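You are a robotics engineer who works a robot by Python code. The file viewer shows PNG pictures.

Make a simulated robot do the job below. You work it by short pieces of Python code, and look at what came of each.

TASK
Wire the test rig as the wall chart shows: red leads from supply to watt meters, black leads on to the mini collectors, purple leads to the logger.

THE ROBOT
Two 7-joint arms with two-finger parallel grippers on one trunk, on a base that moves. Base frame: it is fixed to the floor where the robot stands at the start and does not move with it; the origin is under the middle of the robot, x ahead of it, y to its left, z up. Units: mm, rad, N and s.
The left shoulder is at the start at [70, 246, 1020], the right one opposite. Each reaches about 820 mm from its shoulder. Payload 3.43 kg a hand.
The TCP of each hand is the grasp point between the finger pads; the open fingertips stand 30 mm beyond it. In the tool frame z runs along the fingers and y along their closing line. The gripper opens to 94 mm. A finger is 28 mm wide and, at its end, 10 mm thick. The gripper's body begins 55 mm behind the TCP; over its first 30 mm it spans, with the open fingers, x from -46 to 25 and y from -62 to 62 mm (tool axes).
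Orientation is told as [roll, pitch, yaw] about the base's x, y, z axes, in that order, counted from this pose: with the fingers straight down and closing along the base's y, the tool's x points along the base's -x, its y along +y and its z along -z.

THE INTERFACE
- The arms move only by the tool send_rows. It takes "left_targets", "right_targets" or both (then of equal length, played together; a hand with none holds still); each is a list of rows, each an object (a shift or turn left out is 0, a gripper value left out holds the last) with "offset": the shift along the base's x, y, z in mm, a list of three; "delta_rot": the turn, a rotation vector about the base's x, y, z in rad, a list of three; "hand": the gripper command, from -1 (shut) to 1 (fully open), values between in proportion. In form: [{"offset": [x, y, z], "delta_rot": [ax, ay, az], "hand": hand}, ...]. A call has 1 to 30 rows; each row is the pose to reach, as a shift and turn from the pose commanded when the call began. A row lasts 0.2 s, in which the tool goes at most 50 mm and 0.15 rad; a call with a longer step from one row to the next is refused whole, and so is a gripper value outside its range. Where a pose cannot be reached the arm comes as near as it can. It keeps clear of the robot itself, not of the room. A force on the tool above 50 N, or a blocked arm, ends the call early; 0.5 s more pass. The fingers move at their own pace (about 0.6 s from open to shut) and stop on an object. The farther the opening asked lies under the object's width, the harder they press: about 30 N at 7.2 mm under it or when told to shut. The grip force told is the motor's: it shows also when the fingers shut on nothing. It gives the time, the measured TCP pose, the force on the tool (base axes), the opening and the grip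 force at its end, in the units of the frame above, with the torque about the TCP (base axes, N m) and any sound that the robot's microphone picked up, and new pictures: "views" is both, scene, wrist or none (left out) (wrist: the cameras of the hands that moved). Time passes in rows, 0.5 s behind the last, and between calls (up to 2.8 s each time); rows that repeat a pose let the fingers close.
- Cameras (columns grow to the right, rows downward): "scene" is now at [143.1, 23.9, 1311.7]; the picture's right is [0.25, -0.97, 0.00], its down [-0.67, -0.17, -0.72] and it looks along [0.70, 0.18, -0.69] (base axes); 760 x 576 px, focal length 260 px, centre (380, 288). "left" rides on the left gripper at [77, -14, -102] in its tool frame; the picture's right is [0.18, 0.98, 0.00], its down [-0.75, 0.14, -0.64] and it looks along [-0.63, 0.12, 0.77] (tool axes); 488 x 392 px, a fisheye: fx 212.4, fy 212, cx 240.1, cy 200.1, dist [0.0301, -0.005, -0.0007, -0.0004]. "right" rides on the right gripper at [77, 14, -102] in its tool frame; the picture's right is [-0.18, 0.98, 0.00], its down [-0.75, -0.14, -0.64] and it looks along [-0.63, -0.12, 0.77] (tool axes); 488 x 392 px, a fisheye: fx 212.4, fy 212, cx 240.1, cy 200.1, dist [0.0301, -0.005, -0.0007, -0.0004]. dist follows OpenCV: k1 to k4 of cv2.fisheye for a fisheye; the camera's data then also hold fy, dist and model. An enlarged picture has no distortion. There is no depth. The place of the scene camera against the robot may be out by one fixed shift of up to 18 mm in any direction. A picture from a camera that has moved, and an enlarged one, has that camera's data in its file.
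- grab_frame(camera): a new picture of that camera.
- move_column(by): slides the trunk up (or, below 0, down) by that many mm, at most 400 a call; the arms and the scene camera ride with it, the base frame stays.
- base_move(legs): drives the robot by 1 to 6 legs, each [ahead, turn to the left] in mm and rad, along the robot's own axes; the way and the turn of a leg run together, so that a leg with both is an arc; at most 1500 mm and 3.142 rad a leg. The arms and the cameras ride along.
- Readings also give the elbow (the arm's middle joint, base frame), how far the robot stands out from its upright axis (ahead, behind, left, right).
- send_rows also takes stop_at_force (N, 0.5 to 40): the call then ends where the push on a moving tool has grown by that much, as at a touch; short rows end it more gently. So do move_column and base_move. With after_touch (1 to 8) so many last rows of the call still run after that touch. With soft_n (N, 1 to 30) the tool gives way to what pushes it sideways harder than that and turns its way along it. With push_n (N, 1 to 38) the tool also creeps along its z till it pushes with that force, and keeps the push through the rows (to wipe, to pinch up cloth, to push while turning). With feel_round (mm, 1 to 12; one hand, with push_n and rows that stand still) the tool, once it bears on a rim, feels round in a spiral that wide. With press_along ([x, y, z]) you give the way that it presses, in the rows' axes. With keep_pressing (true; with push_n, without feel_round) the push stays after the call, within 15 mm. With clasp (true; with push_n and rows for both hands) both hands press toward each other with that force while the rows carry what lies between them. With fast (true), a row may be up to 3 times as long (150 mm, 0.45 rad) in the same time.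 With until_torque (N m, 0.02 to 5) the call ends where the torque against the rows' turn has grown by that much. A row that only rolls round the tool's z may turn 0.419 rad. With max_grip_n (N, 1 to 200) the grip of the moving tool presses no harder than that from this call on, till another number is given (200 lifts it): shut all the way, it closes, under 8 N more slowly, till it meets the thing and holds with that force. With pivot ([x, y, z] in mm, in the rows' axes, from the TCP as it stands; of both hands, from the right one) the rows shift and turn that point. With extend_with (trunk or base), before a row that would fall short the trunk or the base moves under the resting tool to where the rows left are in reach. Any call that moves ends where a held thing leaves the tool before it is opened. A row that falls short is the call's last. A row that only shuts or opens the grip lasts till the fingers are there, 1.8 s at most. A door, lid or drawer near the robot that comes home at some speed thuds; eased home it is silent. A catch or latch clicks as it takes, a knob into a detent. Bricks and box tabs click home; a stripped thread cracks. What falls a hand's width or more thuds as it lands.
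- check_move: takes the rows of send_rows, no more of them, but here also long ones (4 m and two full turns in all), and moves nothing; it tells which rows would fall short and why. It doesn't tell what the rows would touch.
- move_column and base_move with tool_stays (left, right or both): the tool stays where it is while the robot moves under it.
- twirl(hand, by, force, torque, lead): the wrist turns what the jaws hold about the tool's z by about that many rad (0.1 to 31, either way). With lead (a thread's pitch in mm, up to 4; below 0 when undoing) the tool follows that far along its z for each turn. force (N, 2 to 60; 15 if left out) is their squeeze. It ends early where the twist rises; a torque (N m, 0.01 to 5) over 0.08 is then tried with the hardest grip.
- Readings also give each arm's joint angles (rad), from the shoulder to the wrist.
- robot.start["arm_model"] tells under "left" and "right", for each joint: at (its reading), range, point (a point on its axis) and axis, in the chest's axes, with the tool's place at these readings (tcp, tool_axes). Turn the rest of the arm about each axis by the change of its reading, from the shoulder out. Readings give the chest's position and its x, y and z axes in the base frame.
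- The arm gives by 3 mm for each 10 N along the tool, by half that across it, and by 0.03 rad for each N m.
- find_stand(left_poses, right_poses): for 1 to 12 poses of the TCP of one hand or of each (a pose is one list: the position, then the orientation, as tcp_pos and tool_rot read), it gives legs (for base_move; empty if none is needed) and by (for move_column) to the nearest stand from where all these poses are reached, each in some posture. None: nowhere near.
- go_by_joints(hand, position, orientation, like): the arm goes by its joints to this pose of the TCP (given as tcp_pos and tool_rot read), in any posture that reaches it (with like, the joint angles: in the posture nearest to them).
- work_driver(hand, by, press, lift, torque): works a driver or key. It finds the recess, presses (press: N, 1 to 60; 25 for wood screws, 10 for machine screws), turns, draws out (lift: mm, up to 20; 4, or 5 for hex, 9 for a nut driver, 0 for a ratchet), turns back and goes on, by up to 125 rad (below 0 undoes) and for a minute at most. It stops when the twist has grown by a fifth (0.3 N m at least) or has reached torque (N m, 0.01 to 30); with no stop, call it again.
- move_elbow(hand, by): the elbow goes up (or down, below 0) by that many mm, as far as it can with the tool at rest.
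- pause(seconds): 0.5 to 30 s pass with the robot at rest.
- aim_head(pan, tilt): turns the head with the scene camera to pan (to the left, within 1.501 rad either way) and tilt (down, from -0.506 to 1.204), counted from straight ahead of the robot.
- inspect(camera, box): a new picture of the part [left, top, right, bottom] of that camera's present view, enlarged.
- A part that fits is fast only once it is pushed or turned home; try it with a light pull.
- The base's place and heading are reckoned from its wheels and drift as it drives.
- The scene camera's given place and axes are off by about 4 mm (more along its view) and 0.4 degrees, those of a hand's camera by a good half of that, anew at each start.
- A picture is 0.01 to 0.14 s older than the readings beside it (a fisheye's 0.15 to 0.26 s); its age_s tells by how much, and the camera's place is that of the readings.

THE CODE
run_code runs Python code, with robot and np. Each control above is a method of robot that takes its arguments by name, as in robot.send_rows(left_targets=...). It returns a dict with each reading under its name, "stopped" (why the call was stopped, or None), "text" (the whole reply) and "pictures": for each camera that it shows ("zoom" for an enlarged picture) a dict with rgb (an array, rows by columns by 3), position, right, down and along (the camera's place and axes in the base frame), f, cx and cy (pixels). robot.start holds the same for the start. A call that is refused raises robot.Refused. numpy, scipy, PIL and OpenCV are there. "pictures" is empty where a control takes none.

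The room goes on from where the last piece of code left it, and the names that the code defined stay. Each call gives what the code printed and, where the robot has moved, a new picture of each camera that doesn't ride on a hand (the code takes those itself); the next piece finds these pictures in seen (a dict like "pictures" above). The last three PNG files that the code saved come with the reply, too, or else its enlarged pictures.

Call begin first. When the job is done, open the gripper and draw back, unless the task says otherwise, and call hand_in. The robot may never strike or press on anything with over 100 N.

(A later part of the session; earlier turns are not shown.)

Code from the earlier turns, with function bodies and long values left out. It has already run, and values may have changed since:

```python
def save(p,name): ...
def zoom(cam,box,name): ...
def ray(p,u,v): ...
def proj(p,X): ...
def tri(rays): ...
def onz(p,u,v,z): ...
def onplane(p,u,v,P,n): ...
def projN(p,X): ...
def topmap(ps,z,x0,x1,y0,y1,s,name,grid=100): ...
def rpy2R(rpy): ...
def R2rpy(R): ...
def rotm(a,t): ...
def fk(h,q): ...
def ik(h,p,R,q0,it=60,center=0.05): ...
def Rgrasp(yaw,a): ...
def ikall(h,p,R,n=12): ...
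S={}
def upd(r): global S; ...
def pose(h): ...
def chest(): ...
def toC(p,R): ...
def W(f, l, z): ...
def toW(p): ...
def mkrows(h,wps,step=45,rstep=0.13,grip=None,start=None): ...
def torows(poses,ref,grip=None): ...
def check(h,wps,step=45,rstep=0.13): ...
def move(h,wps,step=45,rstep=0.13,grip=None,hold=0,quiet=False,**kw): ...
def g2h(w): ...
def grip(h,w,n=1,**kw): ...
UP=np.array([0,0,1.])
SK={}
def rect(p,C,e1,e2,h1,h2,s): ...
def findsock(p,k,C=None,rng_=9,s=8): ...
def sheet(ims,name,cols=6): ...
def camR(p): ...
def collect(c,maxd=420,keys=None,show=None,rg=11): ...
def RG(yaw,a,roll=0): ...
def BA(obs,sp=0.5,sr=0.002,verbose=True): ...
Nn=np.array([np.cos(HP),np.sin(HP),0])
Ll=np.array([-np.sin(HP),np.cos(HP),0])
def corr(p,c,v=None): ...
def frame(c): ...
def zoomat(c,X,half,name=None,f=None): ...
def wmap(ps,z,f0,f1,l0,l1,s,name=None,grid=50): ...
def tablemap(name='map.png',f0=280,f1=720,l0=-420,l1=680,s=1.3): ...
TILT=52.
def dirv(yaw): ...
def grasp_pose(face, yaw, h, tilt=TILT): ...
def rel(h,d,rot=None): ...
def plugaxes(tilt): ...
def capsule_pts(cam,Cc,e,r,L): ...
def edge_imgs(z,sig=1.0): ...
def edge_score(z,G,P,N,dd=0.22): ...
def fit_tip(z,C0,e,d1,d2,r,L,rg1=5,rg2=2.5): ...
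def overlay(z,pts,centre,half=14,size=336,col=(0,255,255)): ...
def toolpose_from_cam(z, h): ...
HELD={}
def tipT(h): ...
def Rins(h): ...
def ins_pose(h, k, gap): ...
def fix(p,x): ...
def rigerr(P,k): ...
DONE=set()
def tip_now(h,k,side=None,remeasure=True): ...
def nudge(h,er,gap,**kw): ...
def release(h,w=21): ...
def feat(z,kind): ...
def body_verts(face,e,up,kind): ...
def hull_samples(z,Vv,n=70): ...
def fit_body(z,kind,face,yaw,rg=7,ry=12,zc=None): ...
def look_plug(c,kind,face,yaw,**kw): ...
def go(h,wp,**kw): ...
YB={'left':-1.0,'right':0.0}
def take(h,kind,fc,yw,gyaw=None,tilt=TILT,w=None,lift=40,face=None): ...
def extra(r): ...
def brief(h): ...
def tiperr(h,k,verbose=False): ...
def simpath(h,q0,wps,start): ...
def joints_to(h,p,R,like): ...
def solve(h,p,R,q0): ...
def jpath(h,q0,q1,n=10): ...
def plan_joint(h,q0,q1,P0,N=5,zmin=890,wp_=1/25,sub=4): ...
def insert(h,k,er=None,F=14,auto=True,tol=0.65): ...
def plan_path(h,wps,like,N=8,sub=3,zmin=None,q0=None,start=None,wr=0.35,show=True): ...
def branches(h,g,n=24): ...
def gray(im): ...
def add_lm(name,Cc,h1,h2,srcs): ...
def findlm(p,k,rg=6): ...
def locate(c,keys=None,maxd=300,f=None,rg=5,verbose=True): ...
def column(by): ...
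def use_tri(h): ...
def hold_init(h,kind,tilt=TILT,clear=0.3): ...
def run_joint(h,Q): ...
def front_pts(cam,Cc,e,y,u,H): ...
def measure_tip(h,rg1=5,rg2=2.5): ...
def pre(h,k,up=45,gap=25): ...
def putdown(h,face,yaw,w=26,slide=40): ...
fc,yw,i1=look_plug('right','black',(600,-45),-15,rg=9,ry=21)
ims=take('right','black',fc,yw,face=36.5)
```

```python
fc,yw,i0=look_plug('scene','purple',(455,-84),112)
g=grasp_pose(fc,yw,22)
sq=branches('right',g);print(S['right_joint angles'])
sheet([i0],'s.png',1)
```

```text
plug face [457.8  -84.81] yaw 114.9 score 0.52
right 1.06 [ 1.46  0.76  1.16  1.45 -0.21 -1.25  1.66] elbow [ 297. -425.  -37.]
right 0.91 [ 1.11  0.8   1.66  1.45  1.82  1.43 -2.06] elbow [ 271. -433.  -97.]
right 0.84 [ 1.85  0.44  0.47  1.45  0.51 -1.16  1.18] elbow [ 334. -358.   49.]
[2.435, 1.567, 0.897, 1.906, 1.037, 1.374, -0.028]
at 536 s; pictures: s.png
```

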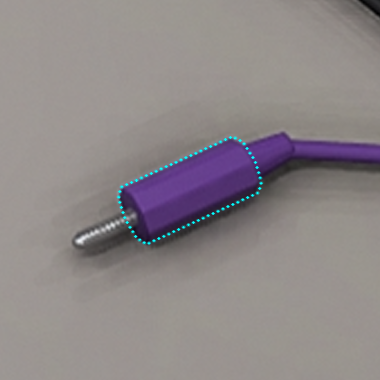

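```python
Q,ok=plan_path('right',[(W(500,-270,990),RG(50,45)),(g[0]+[0,0,70],g[1])],[1.9,0.6,0.5,1.5,0.45,-1.2,1.2],N=6)
if ok and run_joint('right',Q):
    go('right',[g],grip=g2h(26),hold=2,step=30)
    fc,yw,i1=look_plug('right','purple',fc,yw,rg=9)
    sheet([i0,i1],'s.png',2)
```

```text
plan: end err 0.0 margin 0.94, max dev 12 mm 18 deg, lowest 922, max step 0.73
[[ 2.44  1.57  0.9   1.91  1.04  1.37 -0.03]
 [ 2.59  1.6   0.66  2.04  1.14  1.21 -0.12]
 [ 2.72  1.53  0.39  2.15  1.17  0.96 -0.08]
 [ 2.72  1.18  0.11  2.25  1.06  0.36  0.3 ]
 [ 2.58  0.79  0.03  2.12  0.86 -0.38  0.8 ]
 [ 2.3   0.63  0.24  1.83  0.61 -0.86  1.16]
 [ 2.01  0.55  0.54  1.57  0.4  -1.2   1.36]]
right t 544.6 W [ 472.1 -117.   920.4] F [0.1, 0.1, -0.5] w 21.0 g 0.0 q [ 2.03  0.52  0.5   1.58  0.44 -1.2   1.33]
right t 545.7 W [ 471.8 -117.2  852.5] F [0.0, -1.1, 0.5] w 25.9 g 0.0 q [ 1.83  0.49  0.54  1.46  0.42 -1.15  1.23]
plug face [464.09 -89.1 ] yaw 115.1 score 0.74
at 546 s; pictures: scene, s.png
```

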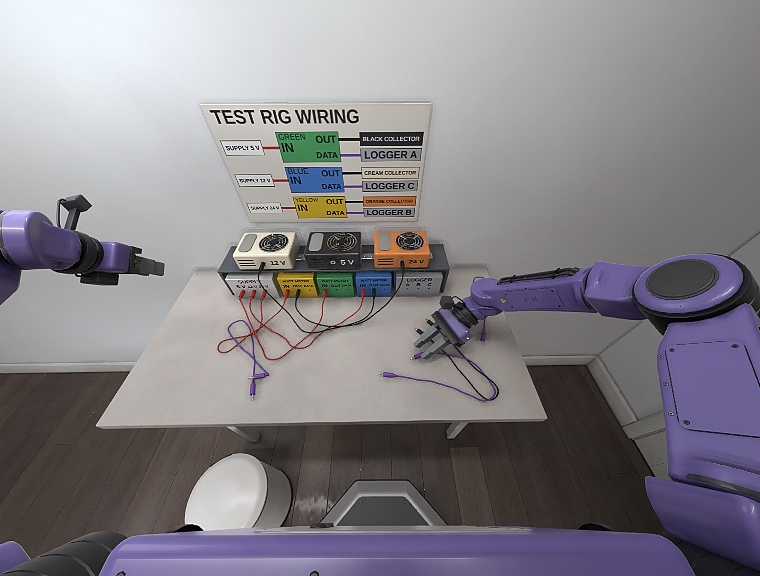

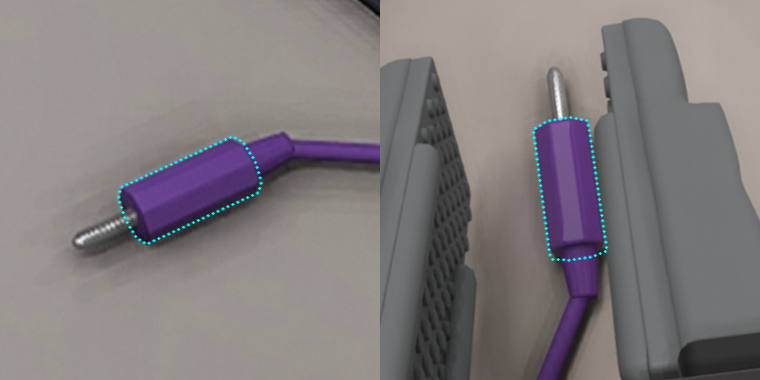

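```python
ims=take('right','purple',fc,yw)
if ims:
    sheet(ims,'s0.png',2)
    move('right',[rel('right',UP*30)],step=15,quiet=True)
    Q,ok=plan_path('right',[(W(510,-170,905),RG(60,48)),(W(550,-200,890),RG(5,TILT))],[1.8,0.9,0.9,2.0,0.2,1.1,1.4],N=6,show=False)
    if ok and run_joint('right',Q):
        putdown('right',(628,-188),5,slide=30)
        move('right',[(W(540,-300,960),RG(0,45)),(W(530,-450,1060),RG(0,35))],quiet=True)
        ps=tablemap(l0=-420,l1=200,s=1.5)
```

```text
! ['stopped in row 7 (right hand): force stop']
touch at z 828.6 (expected 829.8) F [0.8, -0.2, 0.9]
right width 10.1 force 29.7 F [-0.4, 0.2, 0.6]
tip s 50.90 y 0.17 hg -21.80 (moved 3.85 0.17) score 13.18
right t 552.2 W [ 477.7 -123.3  869.4] F [0.7, -0.1, -0.3] w 10.1 g 30.3 q [ 1.87  0.5   0.52  1.47  0.43 -1.19  1.26]
tip s 50.91 y 0.12 hg -21.80 (moved 0.01 -0.04) score 16.22
plan: end err 0.0 margin 0.43, max dev 2 mm 3 deg, lowest 890, max step 0.41
right t 560.2 W [ 551.  -198.7  891.9] F [0.0, 0.8, 0.8] w 10.1 g 30.3 q [1.71 0.96 0.95 2.09 0.01 1.04 1.42]
  ! ['stopped in row 9 (right hand): force stop']
right t 564.8 W [ 592.2 -190.3  828.6] F [0.1, -0.3, 0.9] w 10.1 g 30.0 q [ 1.54  0.79  0.98  1.82 -0.05  0.93  1.55]
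right width 25.9 force 0.3 F [-0.9, 0.1, 0.3]
at 569 s; pictures: scene, s0.png, map.png
```

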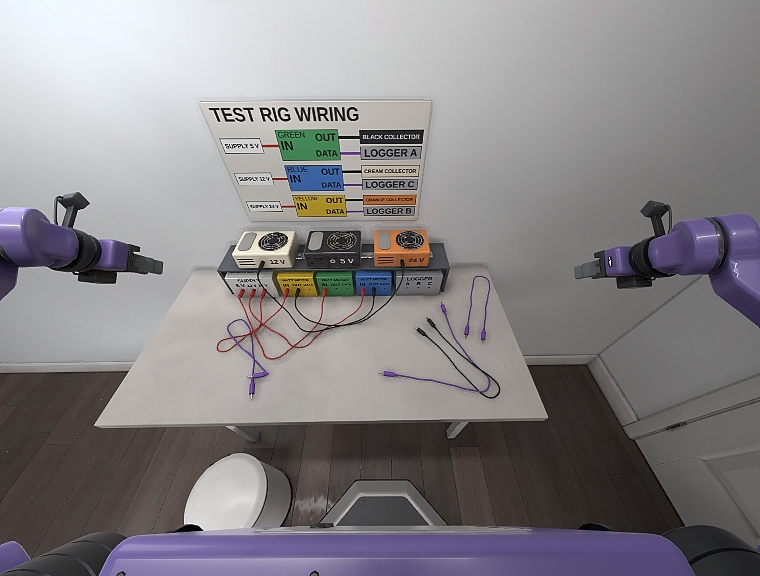

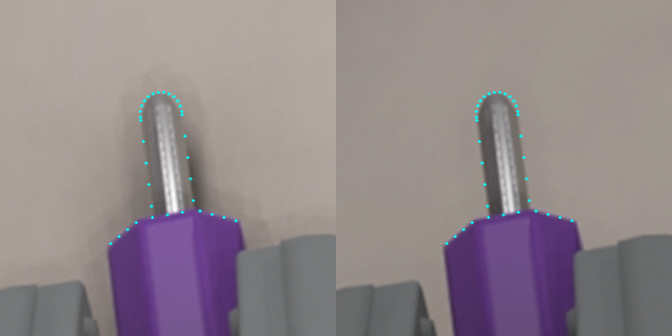

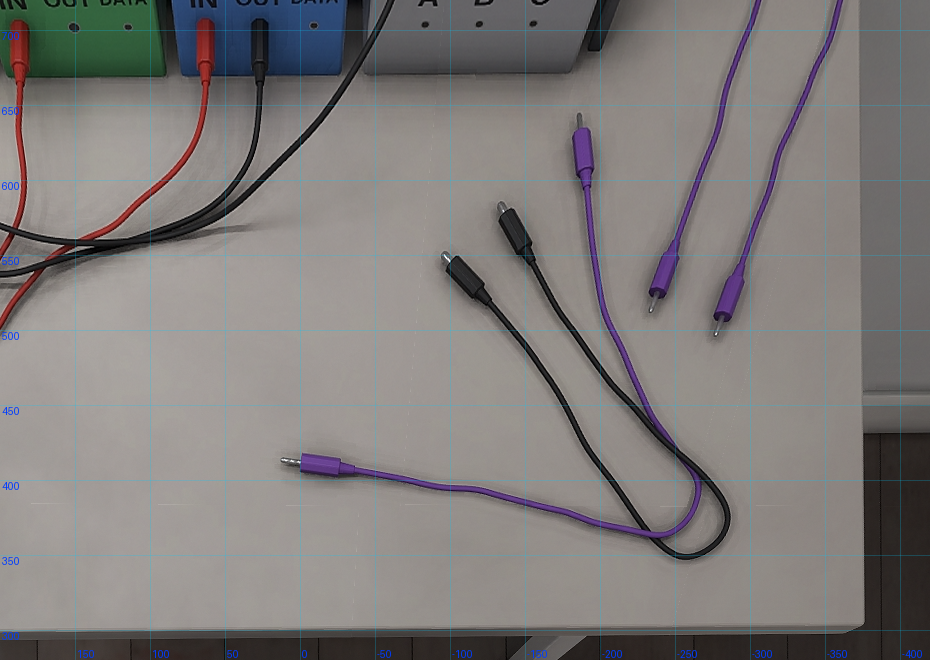

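```python
fc,yw,i0=look_plug('scene','black',(579,-136),28)
g=grasp_pose(fc,yw,22)
go('right',[(W(530,-250,950),RG(15,TILT)),(g[0]+[0,0,40],g[1]),g],grip=g2h(26),hold=2,step=30)
fc,yw,i1=look_plug('right','black',fc,yw,rg=9)
sheet([i0,i1],'s.png',2)
```

```text
plug face [ 576.   -137.28] yaw 28.9 score 0.54
right t 572.5 W [ 544.  -153.9  852.4] F [0.0, 0.0, 0.5] w 25.8 g 0.0 q [1.61 0.95 0.96 2.   0.04 0.59 1.34]
plug face [ 575.89 -138.99] yaw 28.6 score 0.46
at 572 s; pictures: scene, s.png
```

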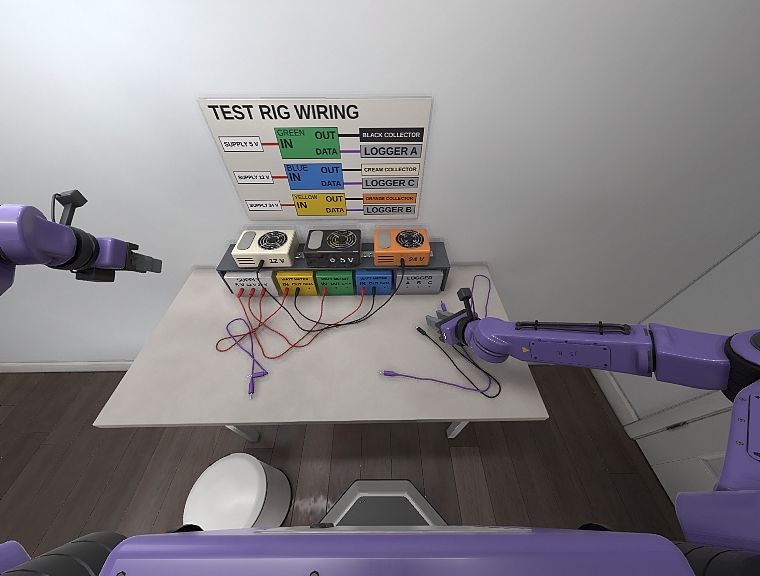

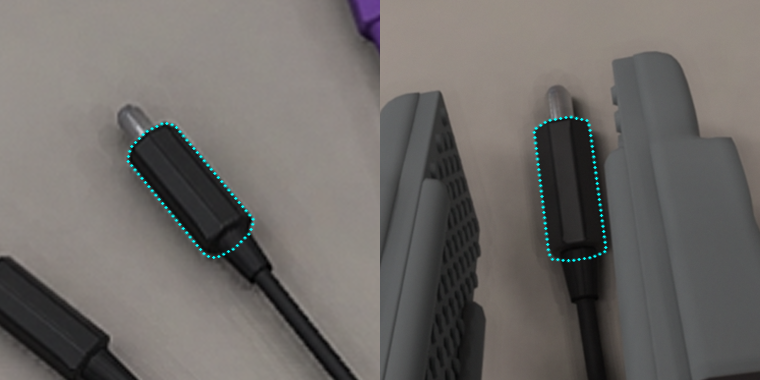

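```python
ims=take('right','black',fc,yw,face=35.5)
if ims:
    sheet(ims,'s0.png',2)
    go('right',[(W(520,-170,960),RG(25,45)),(W(480,-170,1060),RG(25,35))],step=20)
    column(100)
    wp=[(W(450,-165,1250),RG(25,35))]
    go('right',wp,step=10,stop_at_force=3)
    fs=frame('scene');zoomat('scene',W(430,-170,820),60,'z.png',fs)
```

```text
! ['stopped in row 9 (right hand): force stop']
touch at z 830.5 (expected 829.8) F [0.8, -0.2, 0.7]
right width 9.9 force 30.7 F [-0.1, 0.3, 1.3]
tip s 43.32 y -0.15 hg -21.80 (moved 2.07 -0.15) score 13.89
right t 579.3 W [ 546.2 -155.6  868.5] F [0.7, 0.7, 0.3] w 9.9 g 29.7 q [1.67 0.96 0.94 2.02 0.09 0.6  1.31]
tip s 43.34 y -0.18 hg -21.80 (moved 0.01 -0.04) score 18.07
right t 581.9 W [ 479.1 -171.4 1058.5] F [0.1, 0.1, 0.3] w 9.9 g 30.1 q [2.49 1.04 0.79 2.28 1.25 1.02 0.51]
chest [125.6, 127.1, 1255.8] []
right t 588.7 W [ 451.  -166.9 1248.5] F [0.2, -0.2, -0.5] w 9.9 g 30.1 q [2.68 1.06 0.91 2.27 1.45 1.24 0.35]
at 590 s; pictures: scene, s0.png, z.png
```

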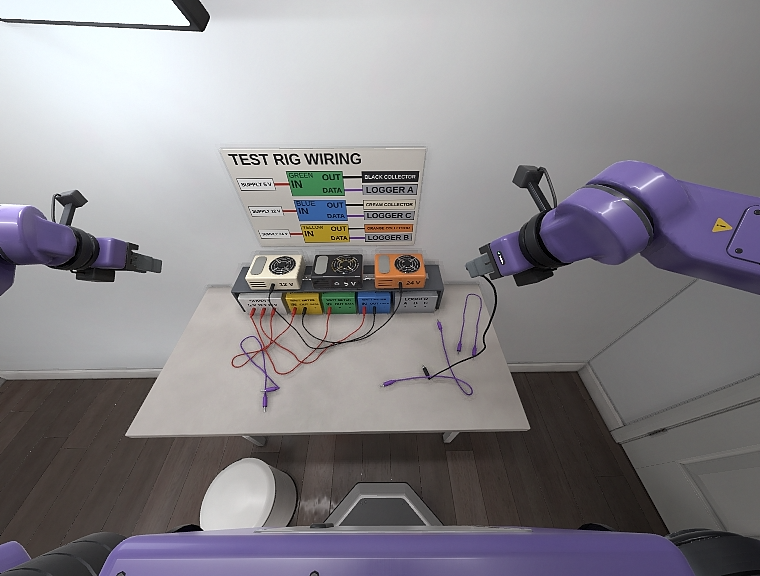

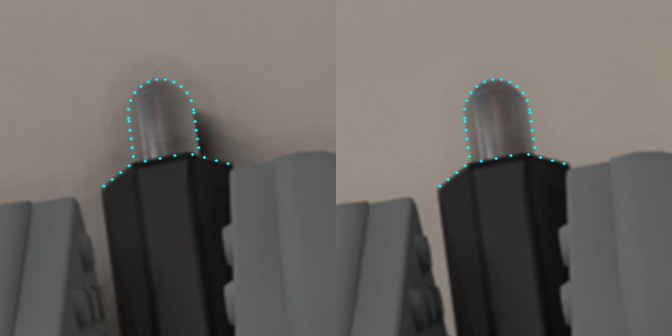

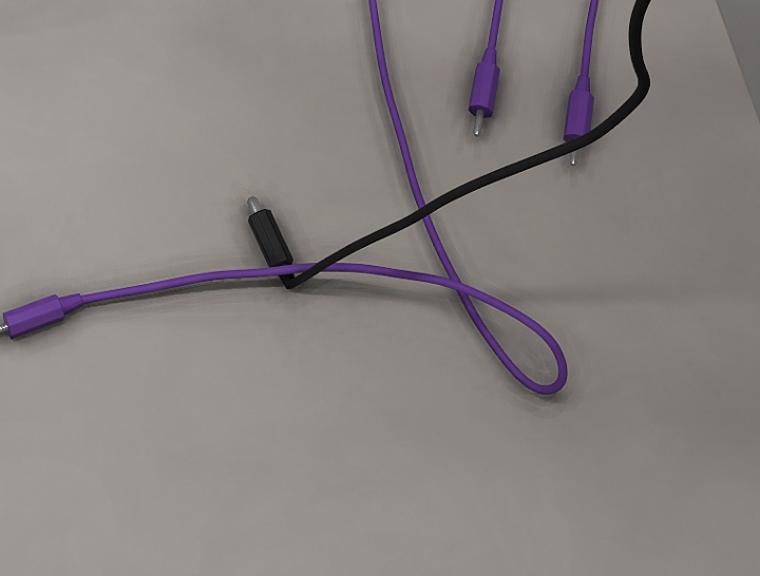

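```python
go('right',[(W(455,-130,1330),RG(25,35))],step=8,stop_at_force=3)
fs=frame('scene');zoomat('scene',W(430,-150,820),50,'z1.png',fs)
go('right',[(W(470,-100,1385),RG(25,35))],step=8,stop_at_force=3)
upd(robot.pause(seconds=4))
fs=frame('scene');zoomat('scene',W(430,-150,820),50,'z.png',fs);
```

```text
right t 594.3 W [ 454.7 -130.9 1328.2] F [0.2, -0.5, 0.1] w 9.9 g 30.2 q [2.68 0.89 1.1  2.06 1.59 1.38 0.27]
right t 598.8 W [ 471.1 -102.7 1384.4] F [-0.1, 1.0, -0.3] w 9.9 g 30.1 q [2.68 0.72 1.17 1.84 1.67 1.46 0.19]
at 603 s; pictures: scene, z1.png, z.png
```

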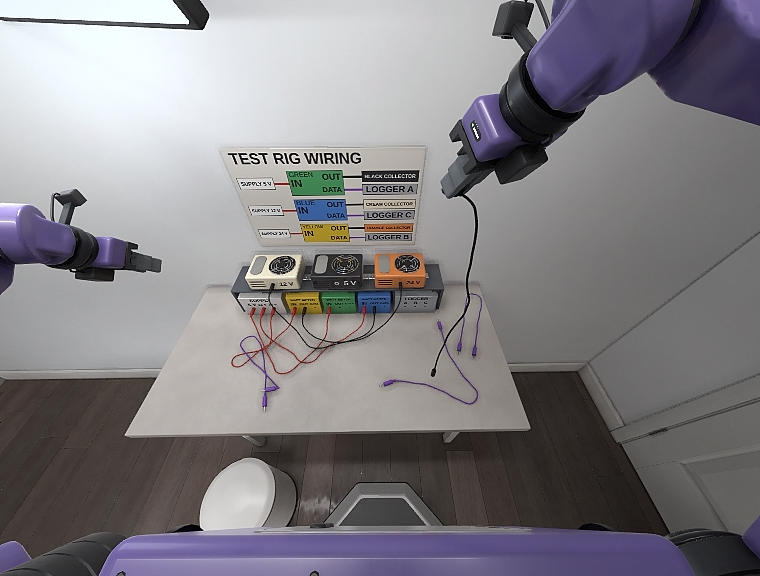

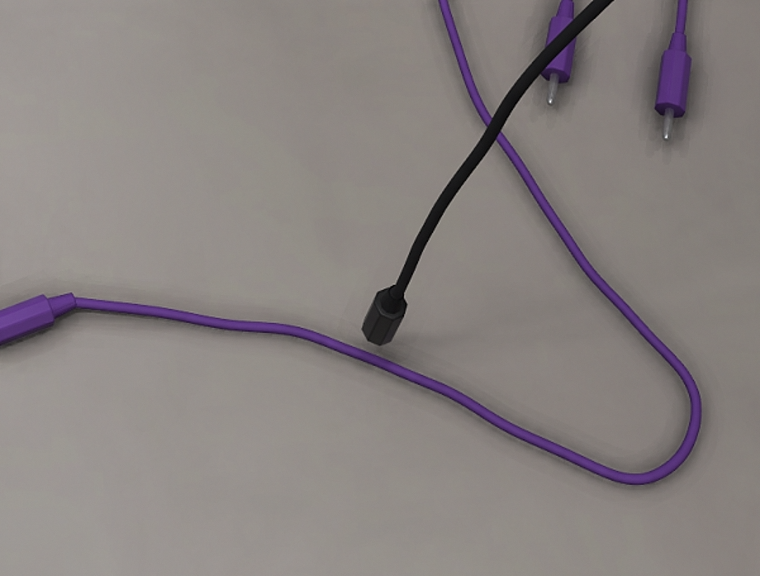

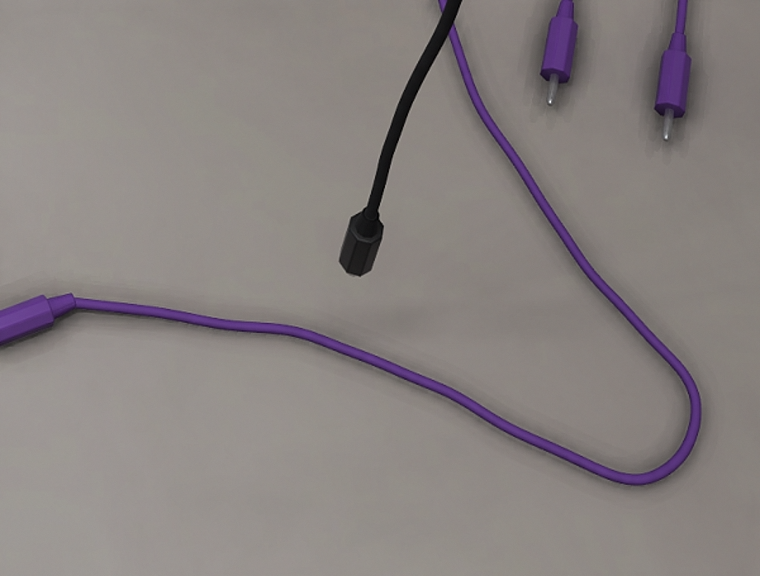

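```python
go('right',[(W(590,-85,1385),RG(25,35))],step=8,quiet=True)
upd(robot.pause(seconds=6))
go('right',[(W(588,-83,1338),RG(25,35)),(W(550,-45,1325),RG(25,35)),(W(505,0,1290),RG(20,35)),(W(495,40,1220),RG(15,38))],step=9,quiet=True)
column(-100)
go('right',[(W(510,100,1000),RG(5,48)),(W(555,142,915),RG(0,TILT))],step=18,rstep=0.08)
```

```text
chest [124.2, 126.4, 1156.9] []
right t 625.8 W [555.4 139.4 913.2] F [0.6, -0.6, -0.5] w 9.9 g 30.0 q [ 1.84 -0.3   0.94  1.35  0.64  1.29  1.62]
at 626 s; pictures: scene
```

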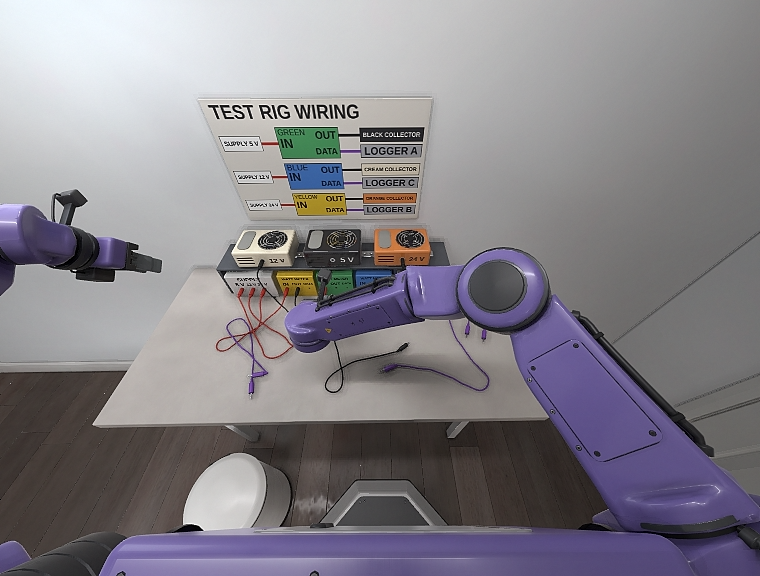

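```python
upd(robot.move_elbow(hand='right',by=-110));brief('right');print(S['right_elbow'])
print(check('right',pre('right','Gout')+[ins_pose('right','Gout',-18)]))
go('right',pre('right','Gout'),step=15,hold=2)
er=tip_now('right','Gout')
```

```text
right t 627.2 W [555.4 139.4 912.9] F [0.6, 0.1, 0.1] w 9.9 g 30.5 q [ 1.4  -0.11  1.38  1.35  0.02  1.65  1.18]
[442.8, -112.7, 1102.0]
every row is in reach
right t 629.1 W [600.9 140.1 862. ] F [-0.6, 0.2, 0.3] w 9.9 g 29.7 q [ 1.27 -0.19  1.38  1.06  0.02  1.42  1.2 ]
tip s 43.46 y 0.10 hg -21.80 (moved 0.12 0.28) score 17.01
right fix [ 0.24 -0.46 -0.94  1.89 -0.97 -1.69] n 20 median mrad 0.30 out []
own cam: tip centre err (n,l,z) [-27.81  -2.2   -0.78]
at 629 s; pictures: scene, s.png
```

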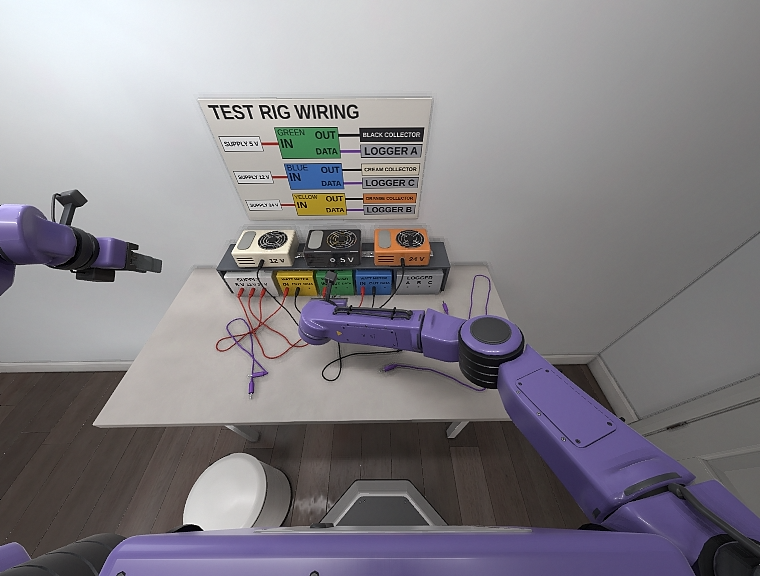

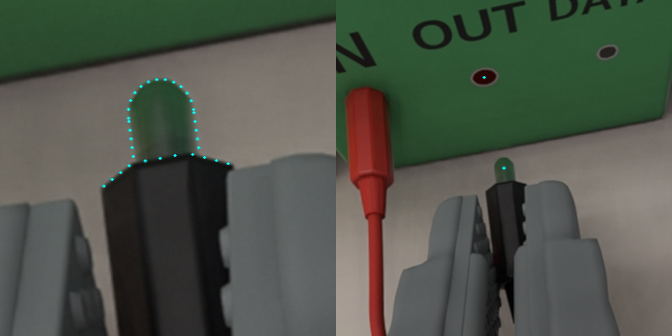

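```python
if insert('right','Gout'):
    move('right',[(W(530,50,1000),RG(0,48)),(W(530,-450,1080),RG(0,35))],quiet=True)
    ps=tablemap()
```

```text
tip err [-27.81  -2.2   -1.08]
  tip err [-5.9   0.97 -1.55]
  tip err [-5.25  0.77 -1.29]
  tip err [-5.04  0.27  0.03]
  ! ['heard: snap']
right t 635.5 W [635.5 142.2 866.2] F [-14.0, -0.1, -3.6] w 9.9 g 29.9 q [ 1.26 -0.27  1.44  0.83  0.1   1.28  1.13]
  tip err [ 7.05 -0.12  0.24]
snap True good True
right width 21.0 force 0.2 F [0.3, -0.3, -0.1]
right t 638.7 W [600.3 141.6 924.7] F [-0.6, 0.2, -0.1] w 21.0 g 0.0 q [ 1.4  -0.16  1.42  1.17  0.09  1.52  1.13]
at 643 s; pictures: scene, s.png, map.png
```

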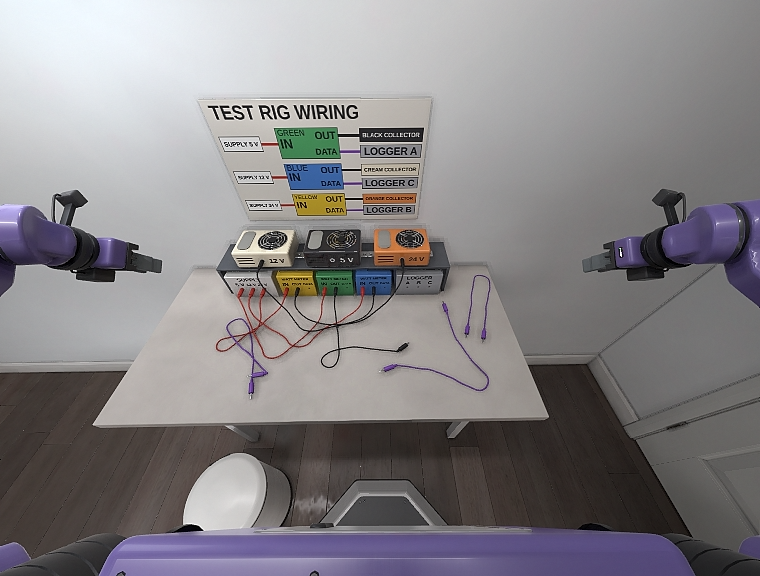

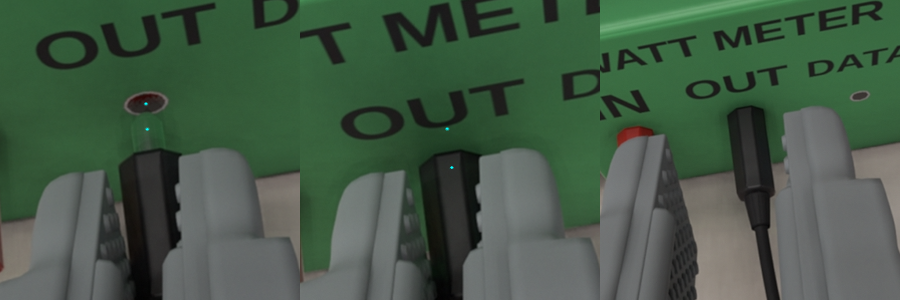

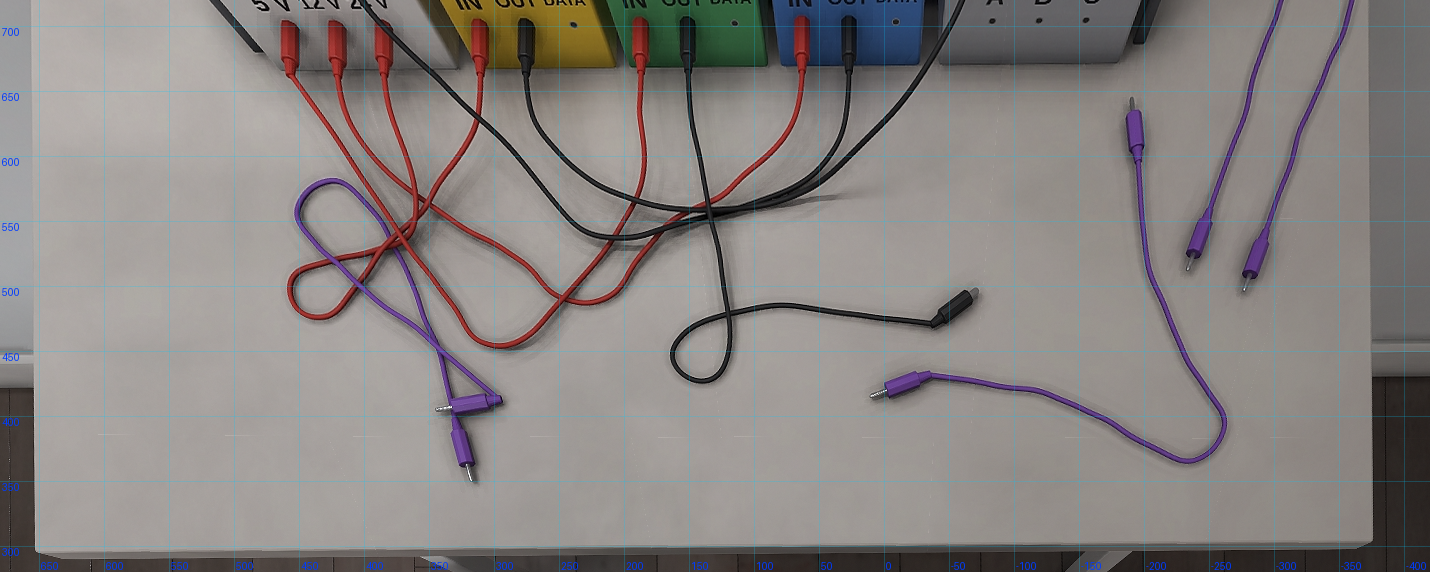

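```python
fc,yw,i0=look_plug('scene','black',(492,-66),-52)
g=grasp_pose(fc,yw,22)
go('left',[(W(500,200,1020),RG(-25,48)),(g[0]+[0,0,70],g[1]),g],grip=g2h(26),hold=2,step=35)
fc,yw,i1=look_plug('left','black',fc,yw,rg=9)
sheet([i0,i1],'s.png',2)
```

```text
plug face [491.28 -64.92] yaw -52.0 score 0.45
left t 647.0 W [467.9 -37.2 849. ] F [-0.9, -0.5, -0.8] w 25.7 g 0.1 q [1.25 0.63 1.32 1.97 0.18 0.69 0.86]
plug face [492.58 -65.48] yaw -52.6 score 0.60
at 647 s; pictures: scene, s.png
```

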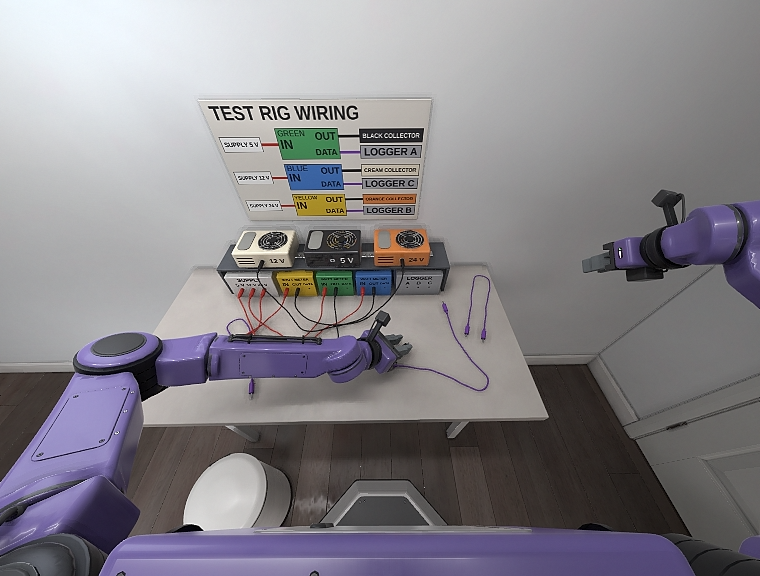

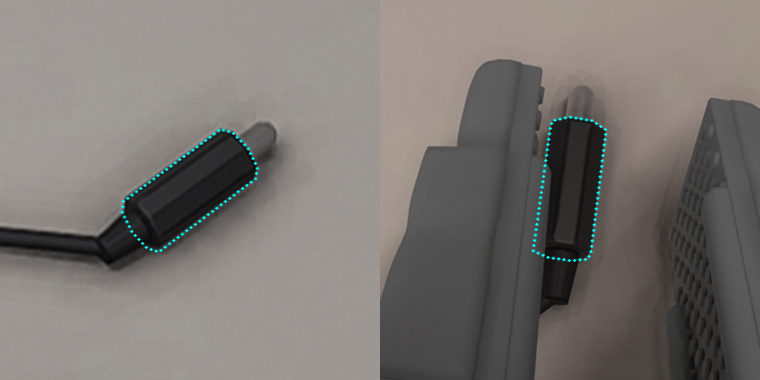

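```python
ims=take('left','black',fc,yw)
if ims:
    sheet(ims,'s0.png',2)
    go('left',[(W(480,-20,950),RG(-45,TILT)),(W(540,150,965),RG(0,TILT)),ins_pose('left','black',25)],step=20,rstep=0.1,hold=2)
    er=tip_now('left','black')
```

```text
! ['stopped in row 8 (left hand): force stop']
touch at z 830.3 (expected 829.8) F [-0.1, -0.1, 1.3]
left width 10.1 force 29.9 F [-1.0, 0.0, 1.0]
tip s 42.43 y -0.38 hg -24.30 (moved -0.52 0.62) score 13.06
left t 653.7 W [473.6 -36.3 867.5] F [0.2, 0.1, 0.0] w 10.1 g 29.8 q [1.32 0.64 1.31 1.99 0.25 0.69 0.84]
tip s 42.40 y -0.37 hg -24.30 (moved -0.03 0.01) score 16.73
left t 658.2 W [620.6 143.  960.8] F [-0.7, -0.5, -1.1] w 10.1 g 30.0 q [1.49 0.77 1.44 1.87 0.18 1.32 1.05]
tip s 42.41 y -0.26 hg -24.30 (moved 0.01 0.11) score 15.81
left fix [-0.27  0.39 -0.02 -5.64 -0.3   0.51] n 19 median mrad 0.31 out []
own cam: tip centre err (n,l,z) [-29.83  -0.26  -1.64]
at 658 s; pictures: scene, s0.png, s.png
```

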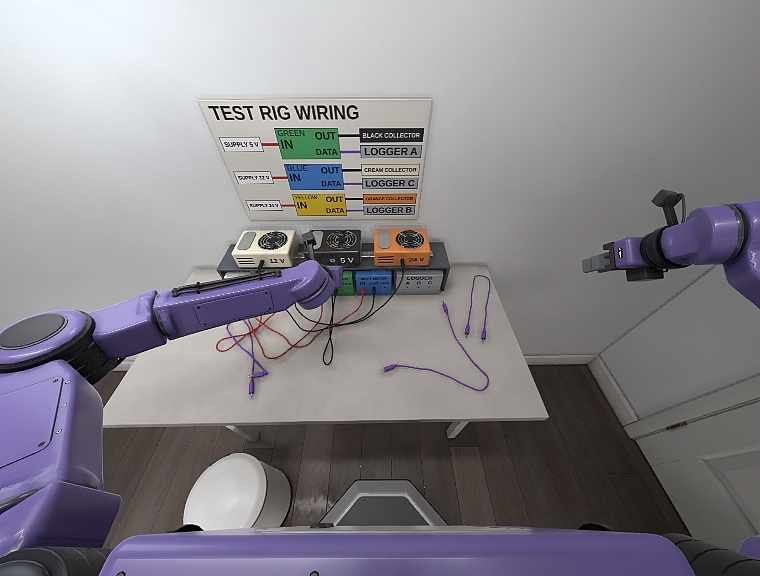

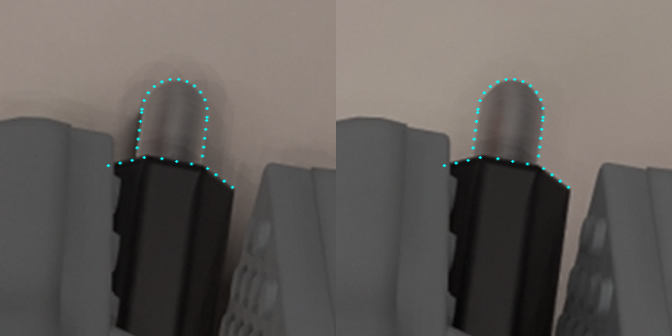

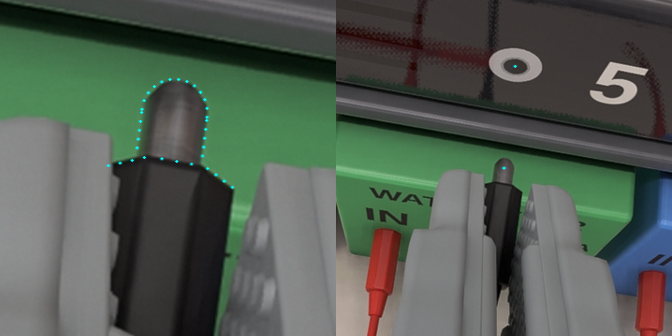

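```python
if insert('left','black'):
    move('left',[(W(560,250,1060),RG(0,45)),(W(530,500,1080),RG(0,35))],quiet=True)
    ps=tablemap(f1=820)
```

```text
tip err [-29.83  -0.26  -1.94]
  tip err [-9.1  -1.06  1.05]
  tip err [-7.01 -1.09  1.55]
  tip err [-6.92 -0.01  1.2 ]
  tip err [-7.33  0.5   0.04]
  ! ['heard: snap', 'stopped in row 22 (left hand): force stop']
left t 666.2 W [656.3 144.  962. ] F [-4.7, -0.9, 0.0] w 10.1 g 30.1 q [1.49 0.7  1.46 1.71 0.26 1.23 1.  ]
  tip err [ 6.68 -0.05 -0.81]
snap True good True
left width 20.9 force 0.1 F [-0.3, -0.7, 0.5]
left t 669.5 W [ 617.6  145.6 1021.4] F [0.2, -0.9, -0.2] w 20.9 g 0.0 q [1.62 0.79 1.46 1.92 0.3  1.39 0.96]
at 672 s; pictures: scene, s.png, map.png
```

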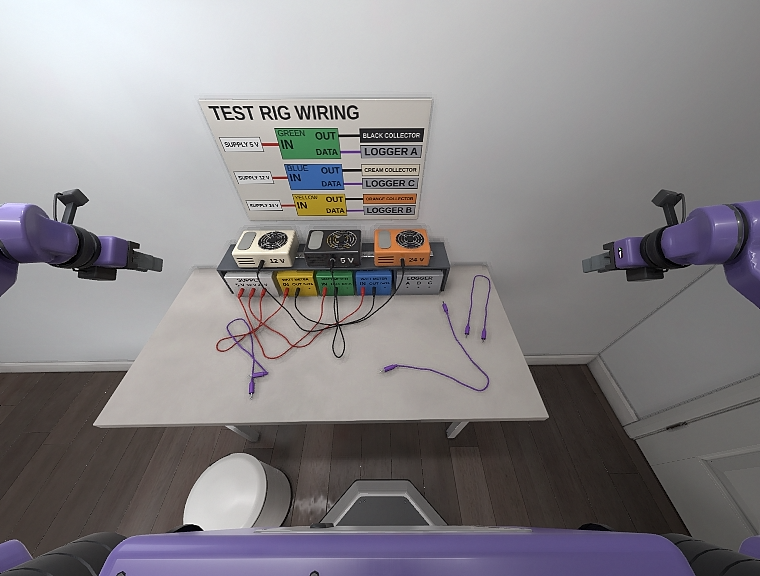

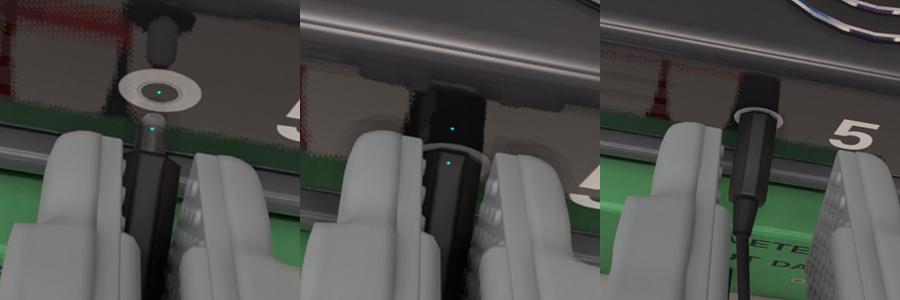

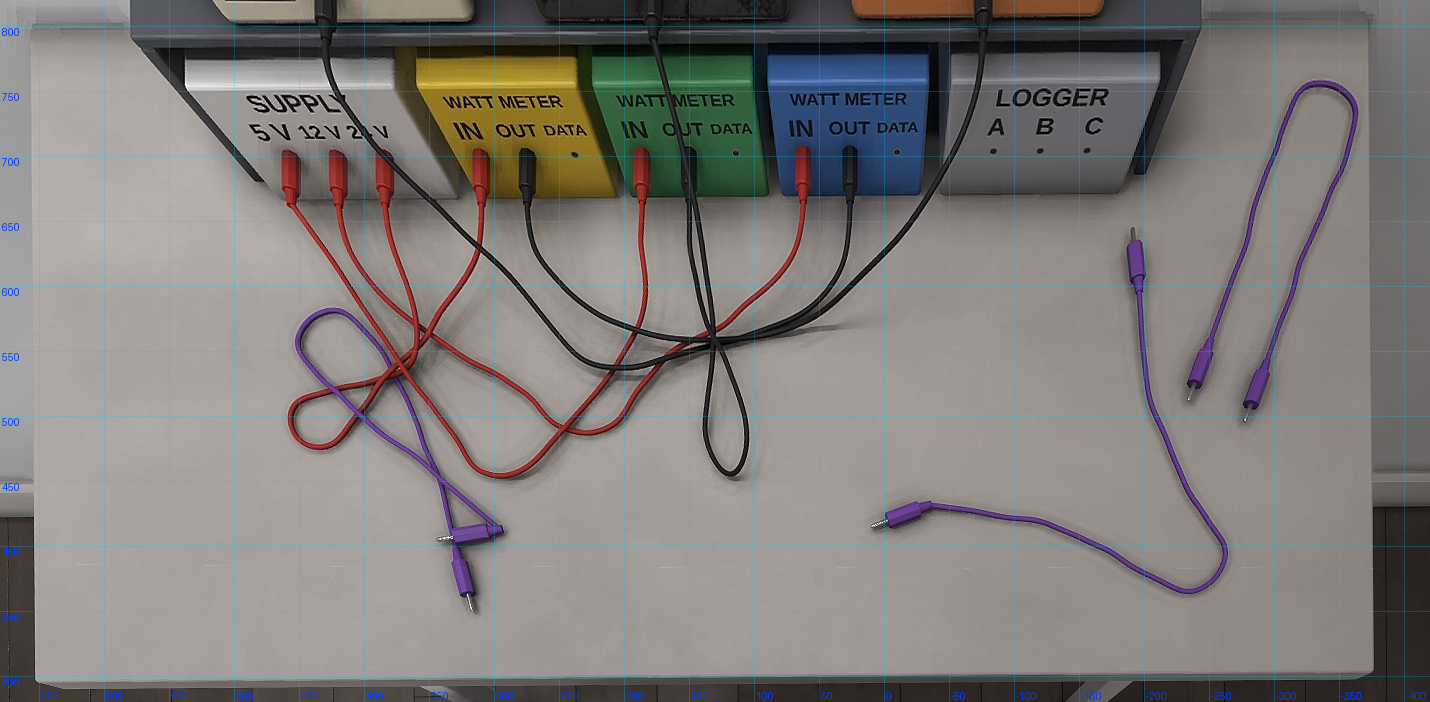

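```python
fc,yw,i0=look_plug('scene','purple',(634,-188),4)
g=grasp_pose(fc,yw,22)
go('right',[(W(540,-250,950),RG(4,TILT)),(g[0]+[0,0,30]-20*Nn,g[1]),g],grip=g2h(26),hold=2,step=30)
fc,yw,i1=look_plug('right','purple',fc,yw,rg=9)
sheet([i0,i1],'s.png',2);save(frame('right'),'right.png')
```

```text
plug face [ 630.77 -192.43] yaw 6.1 score 0.53
right t 675.3 W [ 591.  -197.5  849.7] F [-0.1, -0.2, -0.3] w 25.9 g 0.0 q [1.33 0.93 1.3  1.88 0.   0.97 1.24]
plug face [ 629.91 -190.93] yaw 6.0 score 0.80
at 675 s; pictures: scene, s.png, right.png
```

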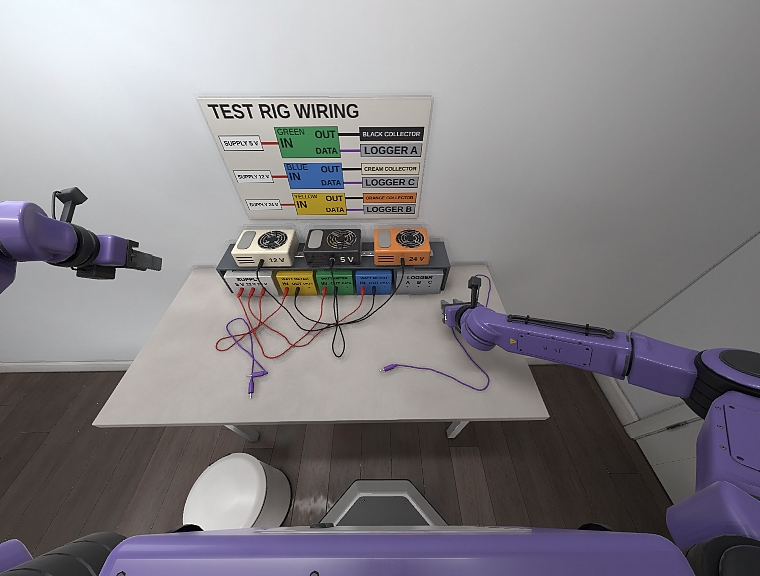

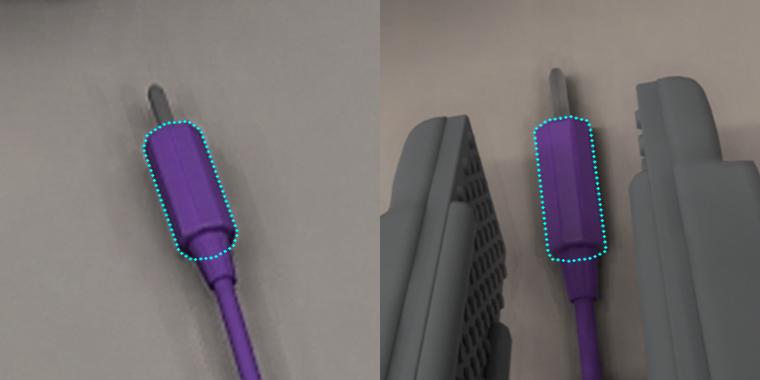

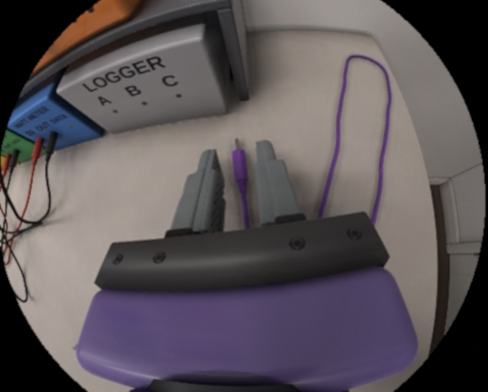

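```python
ims=take('right','purple',fc,yw,face=35.5)
if ims:
    sheet(ims,'s0.png',2)
    p,R=ins_pose('right','LA',25)
    go('right',[(p-25*Nn-80*Ll,R),(p-25*Nn,R),(p,R)],step=15,rstep=0.1,hold=2)
    er=tip_now('right','LA');save(frame('right'),'right.png')
```

```text
! ['stopped in row 10 (right hand): force stop']
touch at z 829.4 (expected 829.8) F [0.0, 0.3, 0.9]
right width 10.0 force 29.5 F [-0.8, 0.1, 0.3]
tip s 47.57 y 0.46 hg -21.80 (moved 1.02 0.46) score 10.88
right t 682.2 W [ 581.2 -194.6  867.7] F [0.5, -0.3, -0.4] w 10.0 g 30.1 q [1.38 0.96 1.29 1.95 0.02 1.02 1.22]
tip s 47.58 y 0.46 hg -21.80 (moved 0.01 0.00) score 14.45
right t 684.8 W [598.  -79.9 862.2] F [0.2, -0.6, 0.0] w 10.0 g 30.2 q [ 1.36  0.55  1.31  1.75 -0.04  1.34  1.28]
tip s 47.59 y 0.43 hg -21.80 (moved 0.02 -0.03) score 13.08
right fix [-0.13  0.12  0.66 -0.79  0.13 -0.88] n 15 median mrad 0.27 out []
own cam: tip centre err (n,l,z) [-27.53  -1.28  -1.15]
at 685 s; pictures: scene, s0.png, s.png, right.png
```

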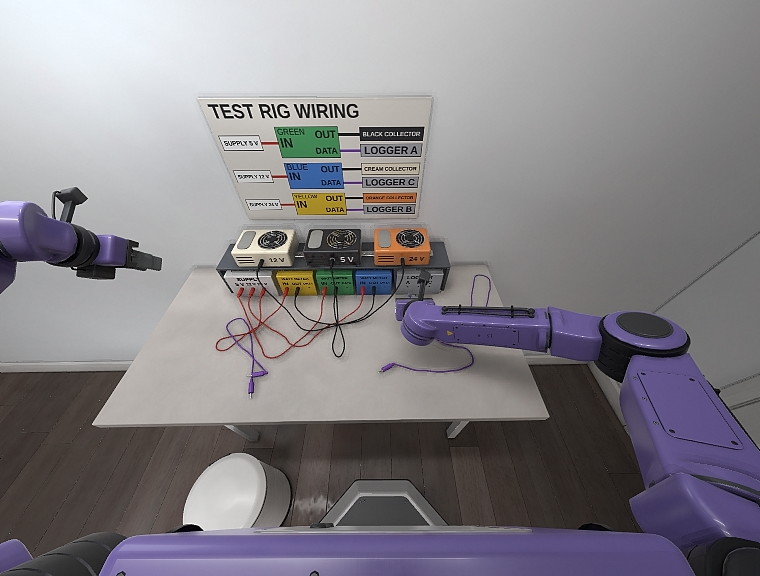

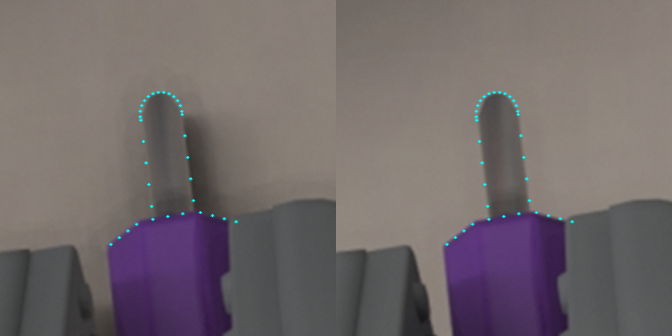

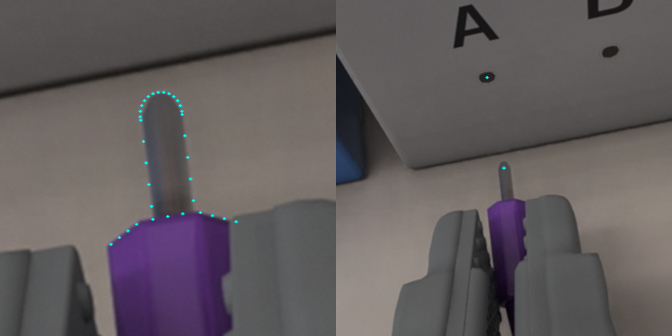

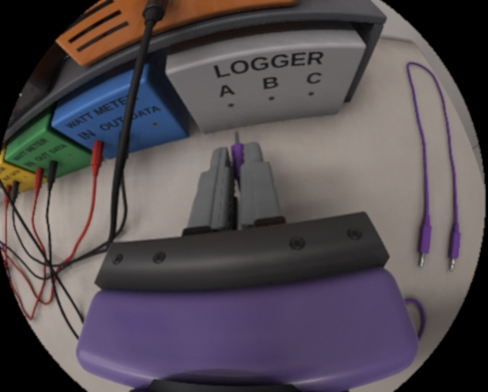

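```python
def insert(h,k,er=None,F=14,auto=True,tol=0.65,n=6):
    H=HELD[h];ims=[]
    if er is None: er,_=tiperr(h,k)
    nudge(h,er,3,quiet=True)
    for i in range(n):
        er,im=tiperr(h,k)
        if er is None: return False
        if np.hypot(er[1],er[2])<tol or i==n-1: break
        move(h,[rel(h,-0.6*(er[1]*Ll+er[2]*UP))],hold=1,quiet=True)
    ims.append(im)
    if np.hypot(er[1],er[2])>1.0: print('not aligned');sheet(ims,'s.png',1);return False
    dist=-er[0]+H['pl']-H['r']
    ok=move(h,[rel(h,Nn*(dist+7))],step=1.0,stop_at_force=F,quiet=True)
    snap='snap' in S['text'] or 'click' in S['text']
    brief(h)
    er,im=tiperr(h,k);ims.append(im)
    good=snap and er is not None and er[0]>H['pl']-H['r']-0.8
    print('snap',snap,'good',good)
    if good and auto:
        release(h);DONE.add(k)
        z=zoomat(h,SK[k]-10*Nn,50);ims.append(overlay(z,[],SK[k]-10*Nn,half=45,size=300))
    sheet([i for i in ims if i is not None],'s.png',len(ims))
    return good
good=insert('right','LA',tol=0.5,auto=False)
save(frame('right'),'right.png')
```

```text
tip err [-27.53  -1.28  -1.45]
  tip err [-7.45 -0.53  0.09]
  tip err [-4.79  0.21 -0.28]
  ! ['heard: snap', 'stopped in row 25 (right hand): force stop']
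right t 692.2 W [637.9 -77.  863.8] F [-2.3, 0.2, -0.6] w 10.0 g 30.0 q [1.35 0.48 1.36 1.58 0.05 1.24 1.22]
  tip err [12.38 -0.01  0.03]
snap True good True
at 692 s; pictures: scene, s.png, right.png
```

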